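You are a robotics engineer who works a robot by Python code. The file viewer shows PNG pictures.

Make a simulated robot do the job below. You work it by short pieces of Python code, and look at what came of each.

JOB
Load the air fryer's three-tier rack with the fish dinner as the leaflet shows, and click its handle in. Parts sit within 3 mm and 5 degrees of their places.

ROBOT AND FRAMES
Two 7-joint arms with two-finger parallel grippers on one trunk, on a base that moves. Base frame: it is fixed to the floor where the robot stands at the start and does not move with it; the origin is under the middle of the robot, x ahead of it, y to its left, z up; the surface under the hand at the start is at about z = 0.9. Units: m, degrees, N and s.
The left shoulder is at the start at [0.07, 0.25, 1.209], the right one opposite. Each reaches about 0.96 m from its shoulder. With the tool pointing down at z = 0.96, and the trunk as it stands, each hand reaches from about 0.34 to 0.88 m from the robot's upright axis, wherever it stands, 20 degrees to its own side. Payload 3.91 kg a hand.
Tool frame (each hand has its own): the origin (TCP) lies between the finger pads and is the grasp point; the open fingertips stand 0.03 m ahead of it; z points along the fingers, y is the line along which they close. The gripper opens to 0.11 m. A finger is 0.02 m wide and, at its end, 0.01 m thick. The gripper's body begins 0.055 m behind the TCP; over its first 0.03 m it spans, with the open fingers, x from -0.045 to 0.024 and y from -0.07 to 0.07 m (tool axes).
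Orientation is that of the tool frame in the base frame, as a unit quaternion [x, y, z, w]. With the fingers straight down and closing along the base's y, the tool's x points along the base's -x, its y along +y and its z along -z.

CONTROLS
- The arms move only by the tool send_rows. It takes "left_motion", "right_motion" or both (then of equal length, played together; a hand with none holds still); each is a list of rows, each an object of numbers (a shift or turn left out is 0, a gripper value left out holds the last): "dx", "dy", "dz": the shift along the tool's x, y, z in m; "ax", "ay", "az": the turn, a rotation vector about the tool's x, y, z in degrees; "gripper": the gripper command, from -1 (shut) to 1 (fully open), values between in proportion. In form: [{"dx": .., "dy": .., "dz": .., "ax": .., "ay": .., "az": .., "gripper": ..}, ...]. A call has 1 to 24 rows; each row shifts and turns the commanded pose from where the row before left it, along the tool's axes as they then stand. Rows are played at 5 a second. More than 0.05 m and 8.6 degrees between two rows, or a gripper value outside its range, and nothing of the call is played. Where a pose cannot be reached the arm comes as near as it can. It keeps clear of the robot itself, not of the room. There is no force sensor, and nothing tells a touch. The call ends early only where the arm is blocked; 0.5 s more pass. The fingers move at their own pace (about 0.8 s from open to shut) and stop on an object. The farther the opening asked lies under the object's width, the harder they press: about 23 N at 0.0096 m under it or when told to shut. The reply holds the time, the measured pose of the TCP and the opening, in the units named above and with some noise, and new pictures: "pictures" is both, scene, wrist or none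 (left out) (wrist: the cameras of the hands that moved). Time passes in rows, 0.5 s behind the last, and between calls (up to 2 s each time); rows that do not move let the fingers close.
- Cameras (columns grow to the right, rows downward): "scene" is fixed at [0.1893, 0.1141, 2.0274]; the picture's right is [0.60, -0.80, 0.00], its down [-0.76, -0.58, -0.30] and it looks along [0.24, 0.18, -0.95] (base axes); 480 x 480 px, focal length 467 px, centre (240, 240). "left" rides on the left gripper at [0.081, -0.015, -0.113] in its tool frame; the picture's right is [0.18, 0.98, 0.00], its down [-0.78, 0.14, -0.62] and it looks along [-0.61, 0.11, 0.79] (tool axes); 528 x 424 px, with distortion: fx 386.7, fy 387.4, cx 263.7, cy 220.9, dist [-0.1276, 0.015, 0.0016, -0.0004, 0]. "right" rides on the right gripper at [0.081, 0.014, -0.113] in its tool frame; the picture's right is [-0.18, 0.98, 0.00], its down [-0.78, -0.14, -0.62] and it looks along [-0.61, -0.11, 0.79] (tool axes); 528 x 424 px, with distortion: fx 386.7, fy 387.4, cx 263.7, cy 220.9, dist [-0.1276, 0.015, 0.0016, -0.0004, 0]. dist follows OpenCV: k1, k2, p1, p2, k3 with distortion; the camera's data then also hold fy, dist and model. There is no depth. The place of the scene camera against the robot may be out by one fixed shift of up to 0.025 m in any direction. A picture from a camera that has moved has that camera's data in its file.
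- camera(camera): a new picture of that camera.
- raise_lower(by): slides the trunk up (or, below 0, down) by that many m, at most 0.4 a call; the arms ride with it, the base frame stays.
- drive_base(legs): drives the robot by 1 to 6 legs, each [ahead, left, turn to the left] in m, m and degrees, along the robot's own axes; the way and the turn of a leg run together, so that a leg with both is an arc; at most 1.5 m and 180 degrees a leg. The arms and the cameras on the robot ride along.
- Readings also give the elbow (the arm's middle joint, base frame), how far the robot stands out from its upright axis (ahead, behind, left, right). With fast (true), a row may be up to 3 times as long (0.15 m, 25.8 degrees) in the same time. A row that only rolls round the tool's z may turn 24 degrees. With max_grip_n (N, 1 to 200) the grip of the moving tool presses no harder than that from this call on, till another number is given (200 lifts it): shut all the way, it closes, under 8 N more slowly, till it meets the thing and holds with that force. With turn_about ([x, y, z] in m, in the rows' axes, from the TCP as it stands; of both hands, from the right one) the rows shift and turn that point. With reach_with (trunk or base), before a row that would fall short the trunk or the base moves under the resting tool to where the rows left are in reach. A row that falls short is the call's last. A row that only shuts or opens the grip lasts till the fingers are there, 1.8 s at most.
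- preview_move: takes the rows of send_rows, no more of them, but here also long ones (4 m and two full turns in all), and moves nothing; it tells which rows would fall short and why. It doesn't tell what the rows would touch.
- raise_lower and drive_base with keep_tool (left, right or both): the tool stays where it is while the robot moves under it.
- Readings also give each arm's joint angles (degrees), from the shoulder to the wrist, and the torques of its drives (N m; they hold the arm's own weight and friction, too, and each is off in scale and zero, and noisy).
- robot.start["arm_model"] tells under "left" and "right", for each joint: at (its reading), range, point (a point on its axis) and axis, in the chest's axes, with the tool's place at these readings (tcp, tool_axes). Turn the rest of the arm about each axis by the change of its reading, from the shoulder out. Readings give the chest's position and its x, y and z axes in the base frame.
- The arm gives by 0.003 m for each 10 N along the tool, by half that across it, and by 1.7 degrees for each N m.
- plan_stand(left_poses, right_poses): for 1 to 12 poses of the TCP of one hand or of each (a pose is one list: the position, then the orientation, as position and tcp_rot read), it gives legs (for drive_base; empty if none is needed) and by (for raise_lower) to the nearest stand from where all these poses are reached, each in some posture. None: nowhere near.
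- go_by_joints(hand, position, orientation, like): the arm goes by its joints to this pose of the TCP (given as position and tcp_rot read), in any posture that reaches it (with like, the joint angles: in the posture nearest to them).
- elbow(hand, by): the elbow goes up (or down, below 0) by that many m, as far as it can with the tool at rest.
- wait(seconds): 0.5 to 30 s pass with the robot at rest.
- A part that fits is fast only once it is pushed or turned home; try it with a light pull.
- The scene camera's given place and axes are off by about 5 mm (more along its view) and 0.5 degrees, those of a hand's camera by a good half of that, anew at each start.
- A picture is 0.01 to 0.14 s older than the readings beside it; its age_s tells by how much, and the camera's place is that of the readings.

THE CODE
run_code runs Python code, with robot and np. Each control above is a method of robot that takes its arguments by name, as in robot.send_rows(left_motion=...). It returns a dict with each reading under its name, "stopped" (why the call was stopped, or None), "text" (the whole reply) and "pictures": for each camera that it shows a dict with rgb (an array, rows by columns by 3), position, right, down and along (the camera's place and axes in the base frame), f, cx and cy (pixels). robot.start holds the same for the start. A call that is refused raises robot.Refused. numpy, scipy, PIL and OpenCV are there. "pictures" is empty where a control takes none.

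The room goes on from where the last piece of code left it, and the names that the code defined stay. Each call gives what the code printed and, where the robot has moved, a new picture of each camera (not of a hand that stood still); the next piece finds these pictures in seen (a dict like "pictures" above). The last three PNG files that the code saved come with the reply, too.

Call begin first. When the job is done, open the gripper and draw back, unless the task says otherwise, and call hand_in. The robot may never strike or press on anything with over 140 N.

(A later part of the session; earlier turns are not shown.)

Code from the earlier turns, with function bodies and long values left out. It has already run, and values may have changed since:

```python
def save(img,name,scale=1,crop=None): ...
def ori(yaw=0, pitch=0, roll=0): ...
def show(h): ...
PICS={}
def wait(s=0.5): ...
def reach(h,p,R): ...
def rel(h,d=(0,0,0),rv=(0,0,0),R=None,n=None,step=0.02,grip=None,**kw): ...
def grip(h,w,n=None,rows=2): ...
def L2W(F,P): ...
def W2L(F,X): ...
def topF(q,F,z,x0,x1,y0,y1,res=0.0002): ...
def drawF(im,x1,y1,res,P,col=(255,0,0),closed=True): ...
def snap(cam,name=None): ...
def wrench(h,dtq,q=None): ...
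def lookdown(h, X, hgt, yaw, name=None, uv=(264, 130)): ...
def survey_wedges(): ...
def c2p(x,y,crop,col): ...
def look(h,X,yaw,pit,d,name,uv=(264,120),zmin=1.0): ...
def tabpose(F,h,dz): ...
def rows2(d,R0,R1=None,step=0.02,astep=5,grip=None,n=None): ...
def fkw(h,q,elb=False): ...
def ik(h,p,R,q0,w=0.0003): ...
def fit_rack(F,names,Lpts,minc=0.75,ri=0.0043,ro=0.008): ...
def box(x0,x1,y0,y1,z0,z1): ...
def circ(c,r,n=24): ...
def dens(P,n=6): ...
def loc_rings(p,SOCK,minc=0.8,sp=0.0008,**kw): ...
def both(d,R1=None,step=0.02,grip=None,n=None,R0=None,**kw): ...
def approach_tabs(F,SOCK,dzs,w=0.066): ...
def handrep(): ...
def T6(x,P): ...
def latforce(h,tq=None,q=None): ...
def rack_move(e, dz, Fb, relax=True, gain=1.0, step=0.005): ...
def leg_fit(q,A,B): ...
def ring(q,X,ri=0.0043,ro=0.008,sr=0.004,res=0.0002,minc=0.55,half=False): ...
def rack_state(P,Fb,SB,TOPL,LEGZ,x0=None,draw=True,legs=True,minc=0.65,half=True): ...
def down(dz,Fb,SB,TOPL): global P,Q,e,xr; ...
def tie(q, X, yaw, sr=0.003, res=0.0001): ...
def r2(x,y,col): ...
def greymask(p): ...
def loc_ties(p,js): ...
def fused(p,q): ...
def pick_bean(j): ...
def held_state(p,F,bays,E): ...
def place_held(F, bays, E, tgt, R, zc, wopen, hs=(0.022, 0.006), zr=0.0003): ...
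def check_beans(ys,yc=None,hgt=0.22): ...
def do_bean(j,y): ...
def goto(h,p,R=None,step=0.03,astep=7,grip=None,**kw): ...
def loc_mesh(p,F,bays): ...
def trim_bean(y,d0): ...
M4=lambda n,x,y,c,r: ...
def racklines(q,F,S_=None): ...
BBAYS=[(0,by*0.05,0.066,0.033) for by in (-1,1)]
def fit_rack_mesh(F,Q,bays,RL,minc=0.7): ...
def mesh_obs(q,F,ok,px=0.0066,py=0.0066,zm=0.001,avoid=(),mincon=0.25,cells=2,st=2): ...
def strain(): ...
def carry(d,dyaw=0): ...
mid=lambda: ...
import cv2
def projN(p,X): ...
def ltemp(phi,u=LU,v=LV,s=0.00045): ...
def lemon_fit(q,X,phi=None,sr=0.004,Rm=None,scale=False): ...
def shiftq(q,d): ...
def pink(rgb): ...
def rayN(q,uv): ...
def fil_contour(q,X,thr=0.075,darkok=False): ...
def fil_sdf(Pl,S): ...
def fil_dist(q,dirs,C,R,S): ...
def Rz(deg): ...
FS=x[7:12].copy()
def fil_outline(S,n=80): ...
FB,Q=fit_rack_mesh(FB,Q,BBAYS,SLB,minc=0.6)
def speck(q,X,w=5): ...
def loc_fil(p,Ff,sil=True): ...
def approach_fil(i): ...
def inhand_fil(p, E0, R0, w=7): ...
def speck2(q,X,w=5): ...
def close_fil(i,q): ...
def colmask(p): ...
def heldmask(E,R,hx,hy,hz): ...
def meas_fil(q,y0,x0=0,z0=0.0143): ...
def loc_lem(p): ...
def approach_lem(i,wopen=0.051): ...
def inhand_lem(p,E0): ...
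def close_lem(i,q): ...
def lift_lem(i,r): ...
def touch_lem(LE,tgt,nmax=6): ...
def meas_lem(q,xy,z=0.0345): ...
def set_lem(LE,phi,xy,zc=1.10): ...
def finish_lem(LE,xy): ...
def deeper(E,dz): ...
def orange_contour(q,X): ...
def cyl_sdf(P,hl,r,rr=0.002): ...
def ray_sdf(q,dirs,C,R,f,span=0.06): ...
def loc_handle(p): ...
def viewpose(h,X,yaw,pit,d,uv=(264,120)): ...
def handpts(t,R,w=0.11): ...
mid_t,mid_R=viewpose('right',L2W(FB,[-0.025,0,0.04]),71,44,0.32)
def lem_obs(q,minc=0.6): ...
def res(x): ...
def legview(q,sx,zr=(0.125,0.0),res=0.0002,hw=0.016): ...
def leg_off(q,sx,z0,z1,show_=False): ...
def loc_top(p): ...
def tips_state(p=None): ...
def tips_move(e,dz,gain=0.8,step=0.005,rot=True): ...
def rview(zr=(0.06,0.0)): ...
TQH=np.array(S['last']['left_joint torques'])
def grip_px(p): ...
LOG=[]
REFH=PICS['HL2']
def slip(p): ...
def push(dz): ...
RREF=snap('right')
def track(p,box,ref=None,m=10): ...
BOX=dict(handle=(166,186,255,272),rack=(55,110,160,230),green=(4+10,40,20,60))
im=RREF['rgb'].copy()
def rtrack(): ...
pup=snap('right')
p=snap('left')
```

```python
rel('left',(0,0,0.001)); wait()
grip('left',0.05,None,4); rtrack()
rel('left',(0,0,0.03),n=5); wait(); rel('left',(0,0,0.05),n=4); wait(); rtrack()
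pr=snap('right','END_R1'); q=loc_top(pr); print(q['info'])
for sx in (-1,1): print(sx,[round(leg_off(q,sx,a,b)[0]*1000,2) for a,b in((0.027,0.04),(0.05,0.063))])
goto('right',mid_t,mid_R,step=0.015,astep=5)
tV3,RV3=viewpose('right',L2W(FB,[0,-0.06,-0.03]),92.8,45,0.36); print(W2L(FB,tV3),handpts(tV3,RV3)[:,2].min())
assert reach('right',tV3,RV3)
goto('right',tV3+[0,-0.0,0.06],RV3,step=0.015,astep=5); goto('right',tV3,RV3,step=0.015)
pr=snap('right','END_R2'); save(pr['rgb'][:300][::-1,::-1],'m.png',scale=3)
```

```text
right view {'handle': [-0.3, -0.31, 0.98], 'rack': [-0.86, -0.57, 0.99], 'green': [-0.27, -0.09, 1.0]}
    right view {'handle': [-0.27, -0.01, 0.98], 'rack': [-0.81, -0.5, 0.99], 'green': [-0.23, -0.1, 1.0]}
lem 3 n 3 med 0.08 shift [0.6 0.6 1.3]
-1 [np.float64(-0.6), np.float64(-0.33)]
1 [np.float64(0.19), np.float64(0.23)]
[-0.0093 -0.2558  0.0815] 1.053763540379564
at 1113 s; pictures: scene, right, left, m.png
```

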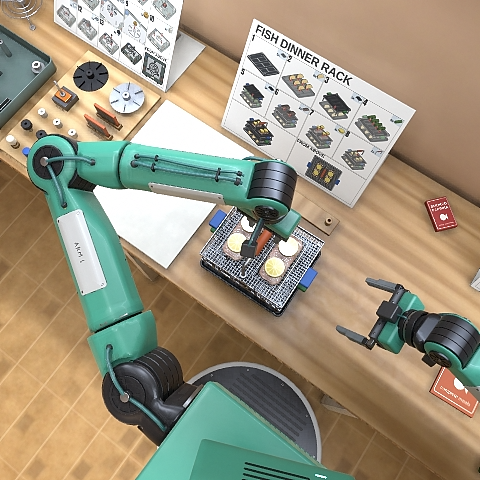

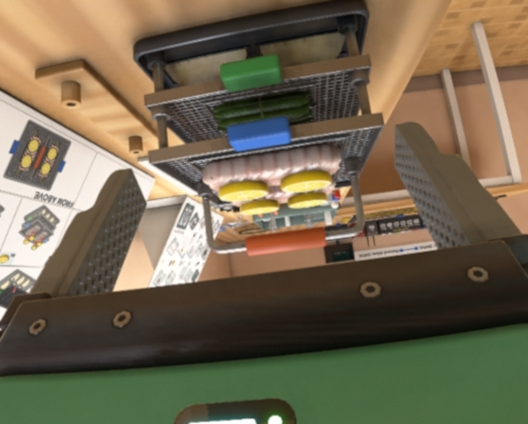

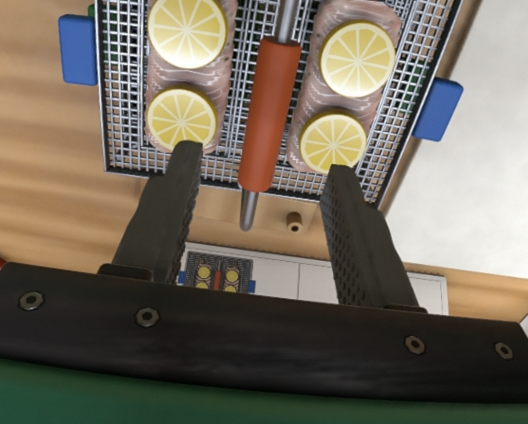

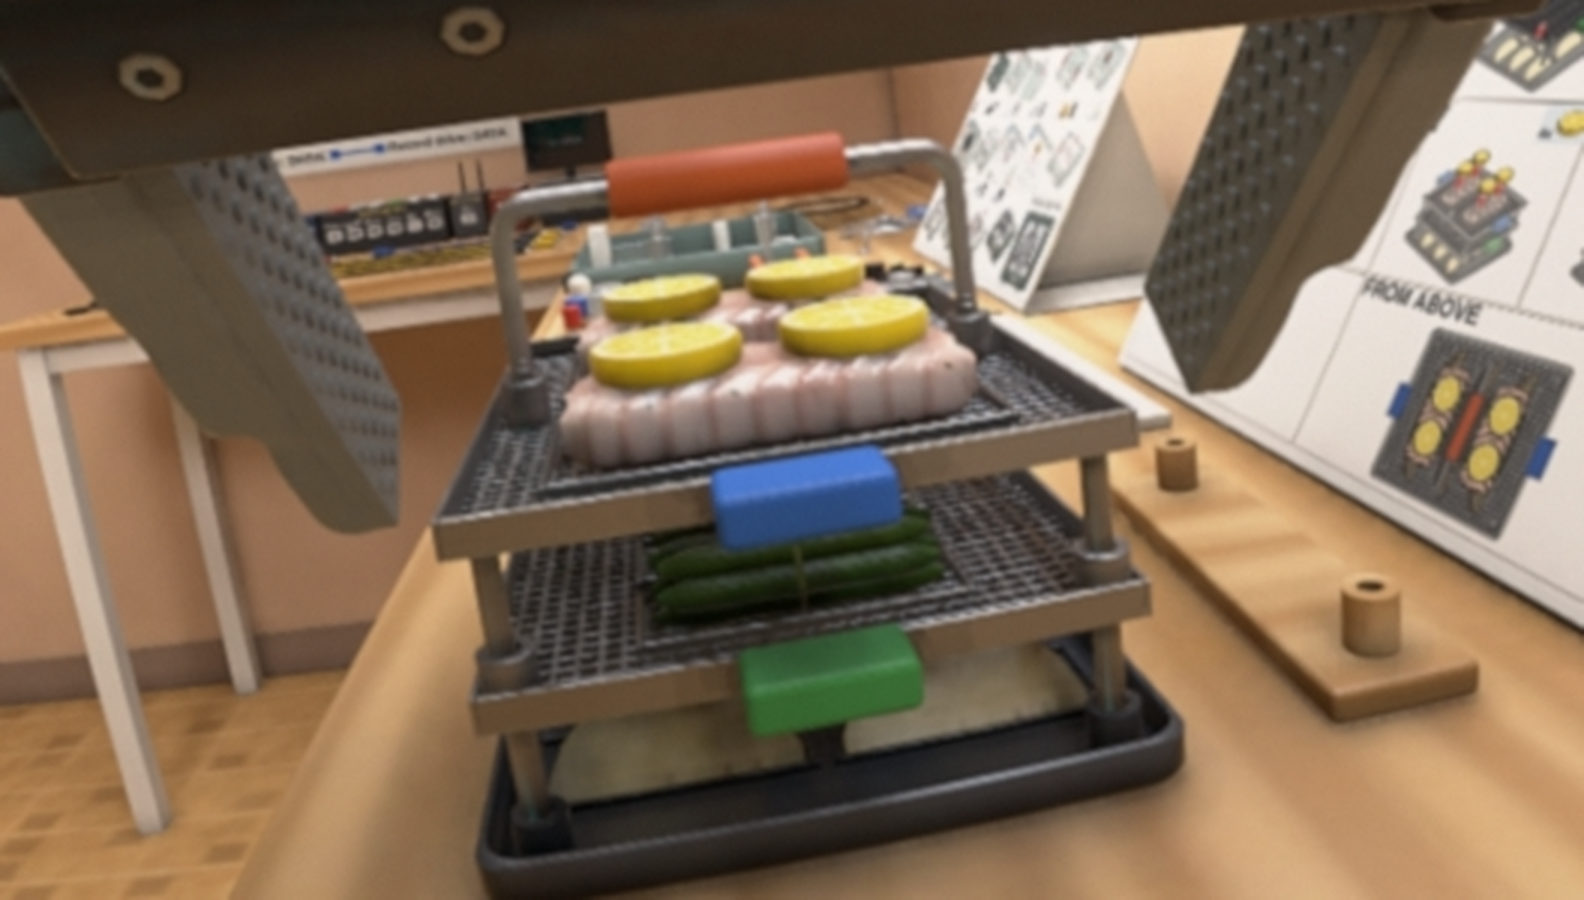

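```python
goto('right',[0.50,-0.15,1.16],ori(90,10),step=0.02)
goto('left',L2W(FB,[0,0,0.19]),ori(3,0),grip=1)
p=lookdown('left',L2W(FB,[0.0,0.0,0.034]),0.30,3,'END0'); q=loc_mesh(p,FB,BBAYS); print(q['info'])
for xy in [(0.028,0.05),(0.028,-0.05),(-0.028,0.05),(-0.028,-0.05)]: meas_lem(q,xy,0.0342)
meas_fil(q,0.05); meas_fil(q,-0.05)
im=np.ascontiguousarray(topF(q,FB,0.018,-0.11,0.11,-0.15,0.15,0.00025))
for y in (0.05,-0.05): drawF(im,0.11,0.15,0.00025,fil_outline(FS)+[0,y])
save(im,'m.png')
t=np.array([0.48,0.55,1.2]); assert reach('left',t,ori(0,0)); goto('left',t,ori(0,0))
wait(2); show('left'); show('right'); ps=snap('scene')
save(np.hstack([robot.start['pictures']['scene']['rgb'],ps['rgb']]),'m2.png',scale=1.6)
```

```text
mesh 62 med 0.30 shift [ 0.6  0.2 -0.3]
lemon [28.3 50.4 34.2] by scale [28.4 50.5 33.9] dphi -0.5 c 0.9 1.0
lemon [ 28.8 -49.7  34.2] by scale [ 28.8 -49.8  33.6] dphi -2.4 c 0.91 1.0
lemon [-27.7  50.1  34.2] by scale [-28.3  51.1  28.4] dphi 0.0 c 0.69 1.0
lemon [-28.3 -50.1  34.2] by scale [-28.2 -50.   34.5] dphi -0.2 c 0.93 1.0
few specks
fillet 2 [  0.5 -49.1  14.4] -1.29 [ 0.1 -0.3 -0.1  0.3]
left p [0.4823 0.5502 1.1989] yaw,pitch,roll [ 0.34 -0.34  0.34] w 0.1097 q [119.7, 80.3, -96.8, 97.9, 98.1, -111.8, 19.1]
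right p [ 0.5015 -0.1504  1.159 ] yaw,pitch,roll [90.4   9.98  0.05] w 0.1101 q [92.9, 43.6, -71.8, 114.0, 103.4, -98.0, -17.3]
at 1125 s; pictures: scene, right, left, m.png, m2.png
```

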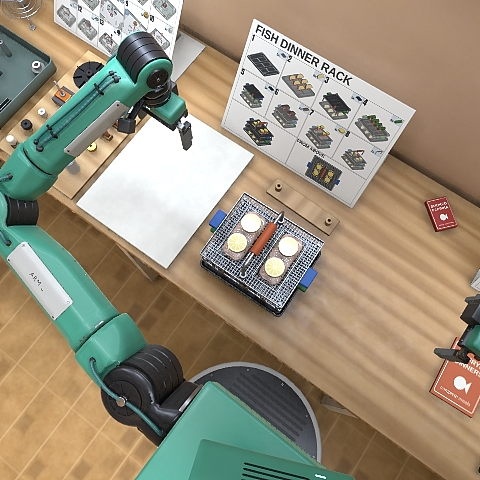

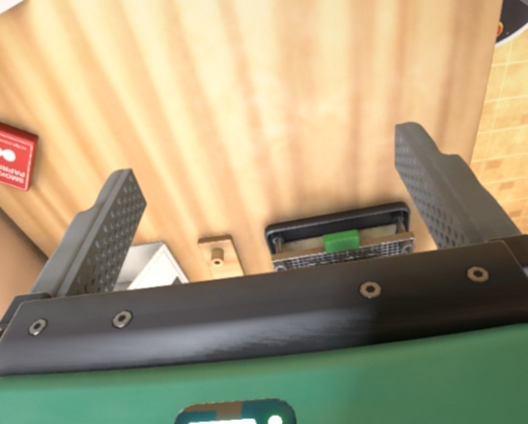

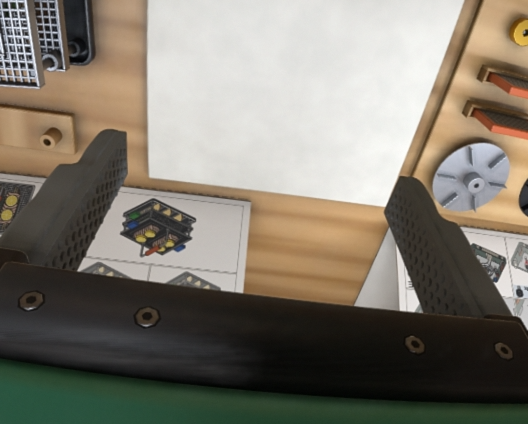

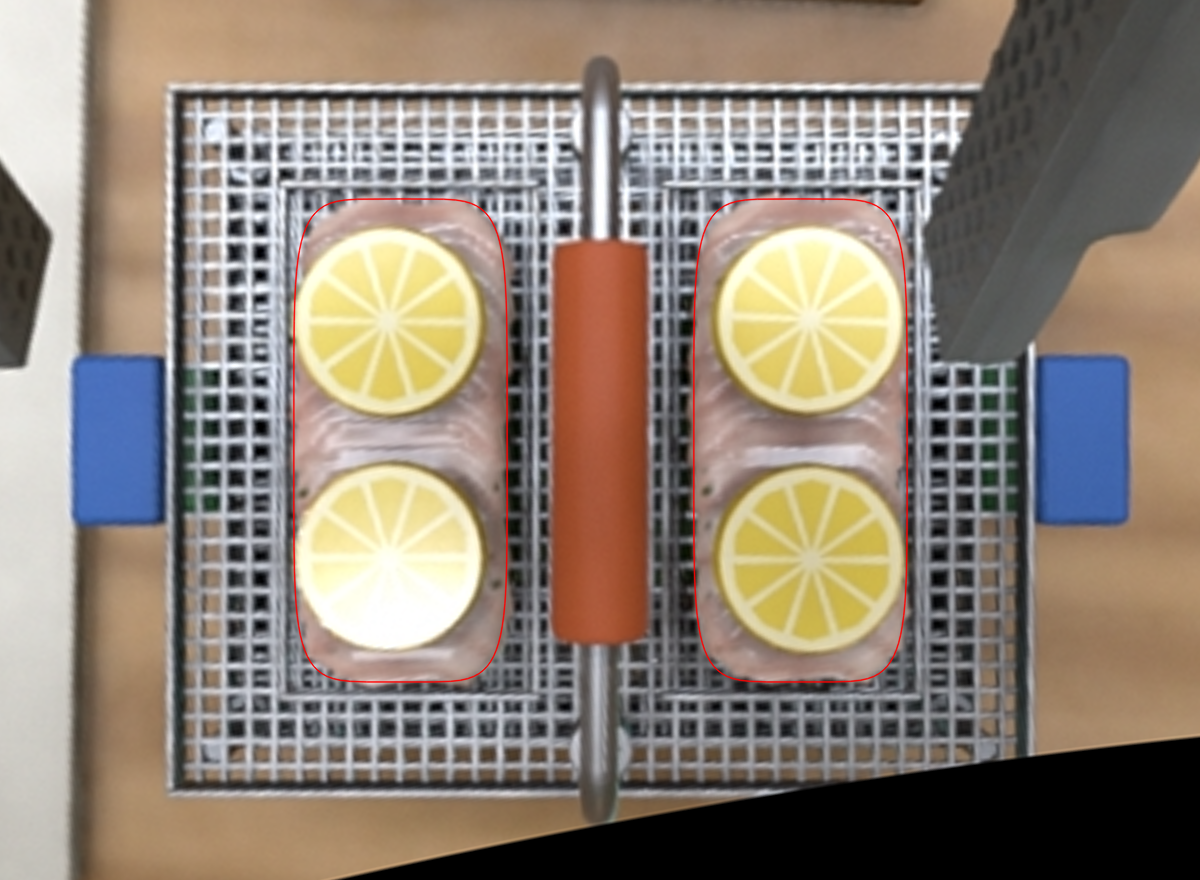

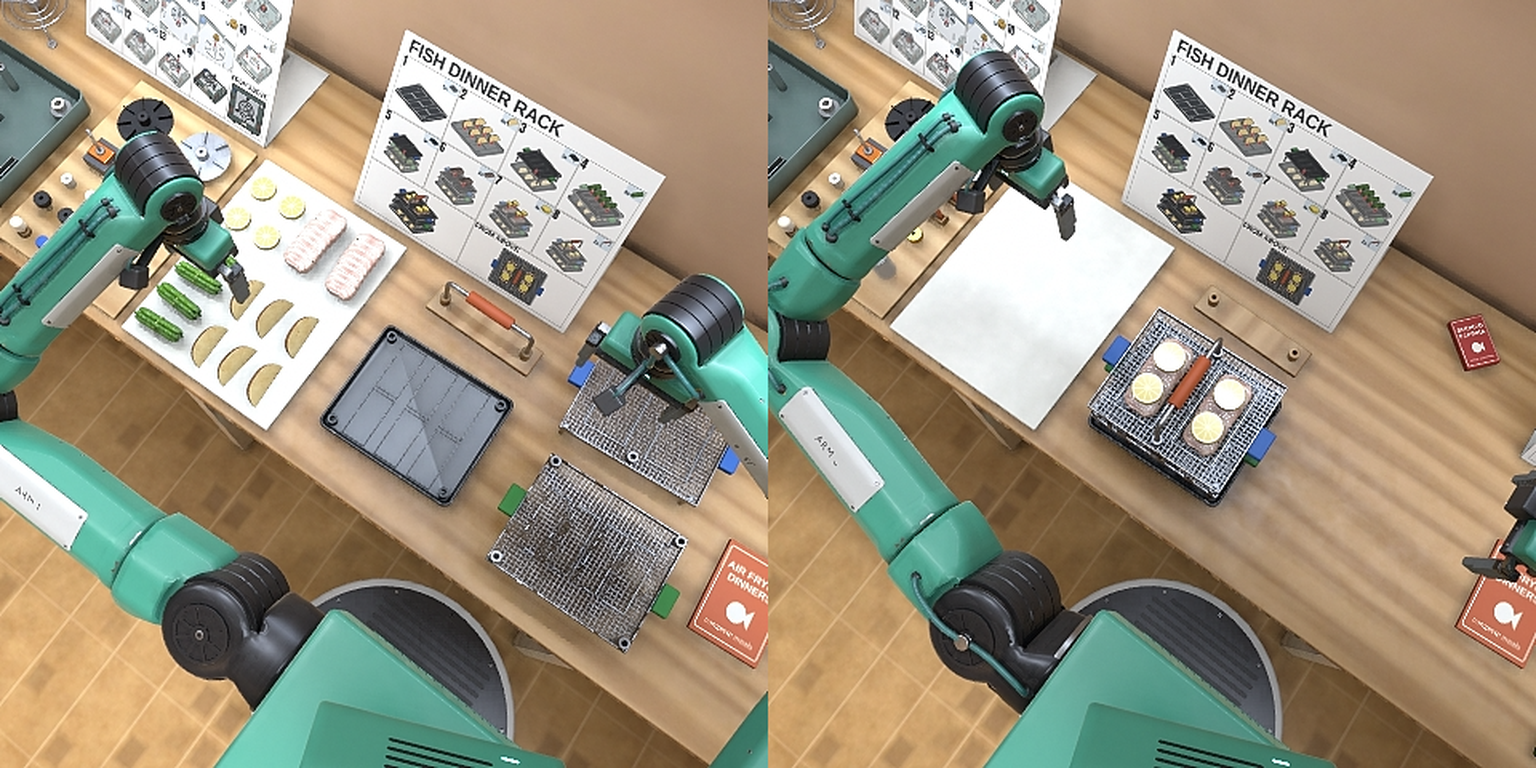

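Request:
hand_in()

```text
Handed in.
```

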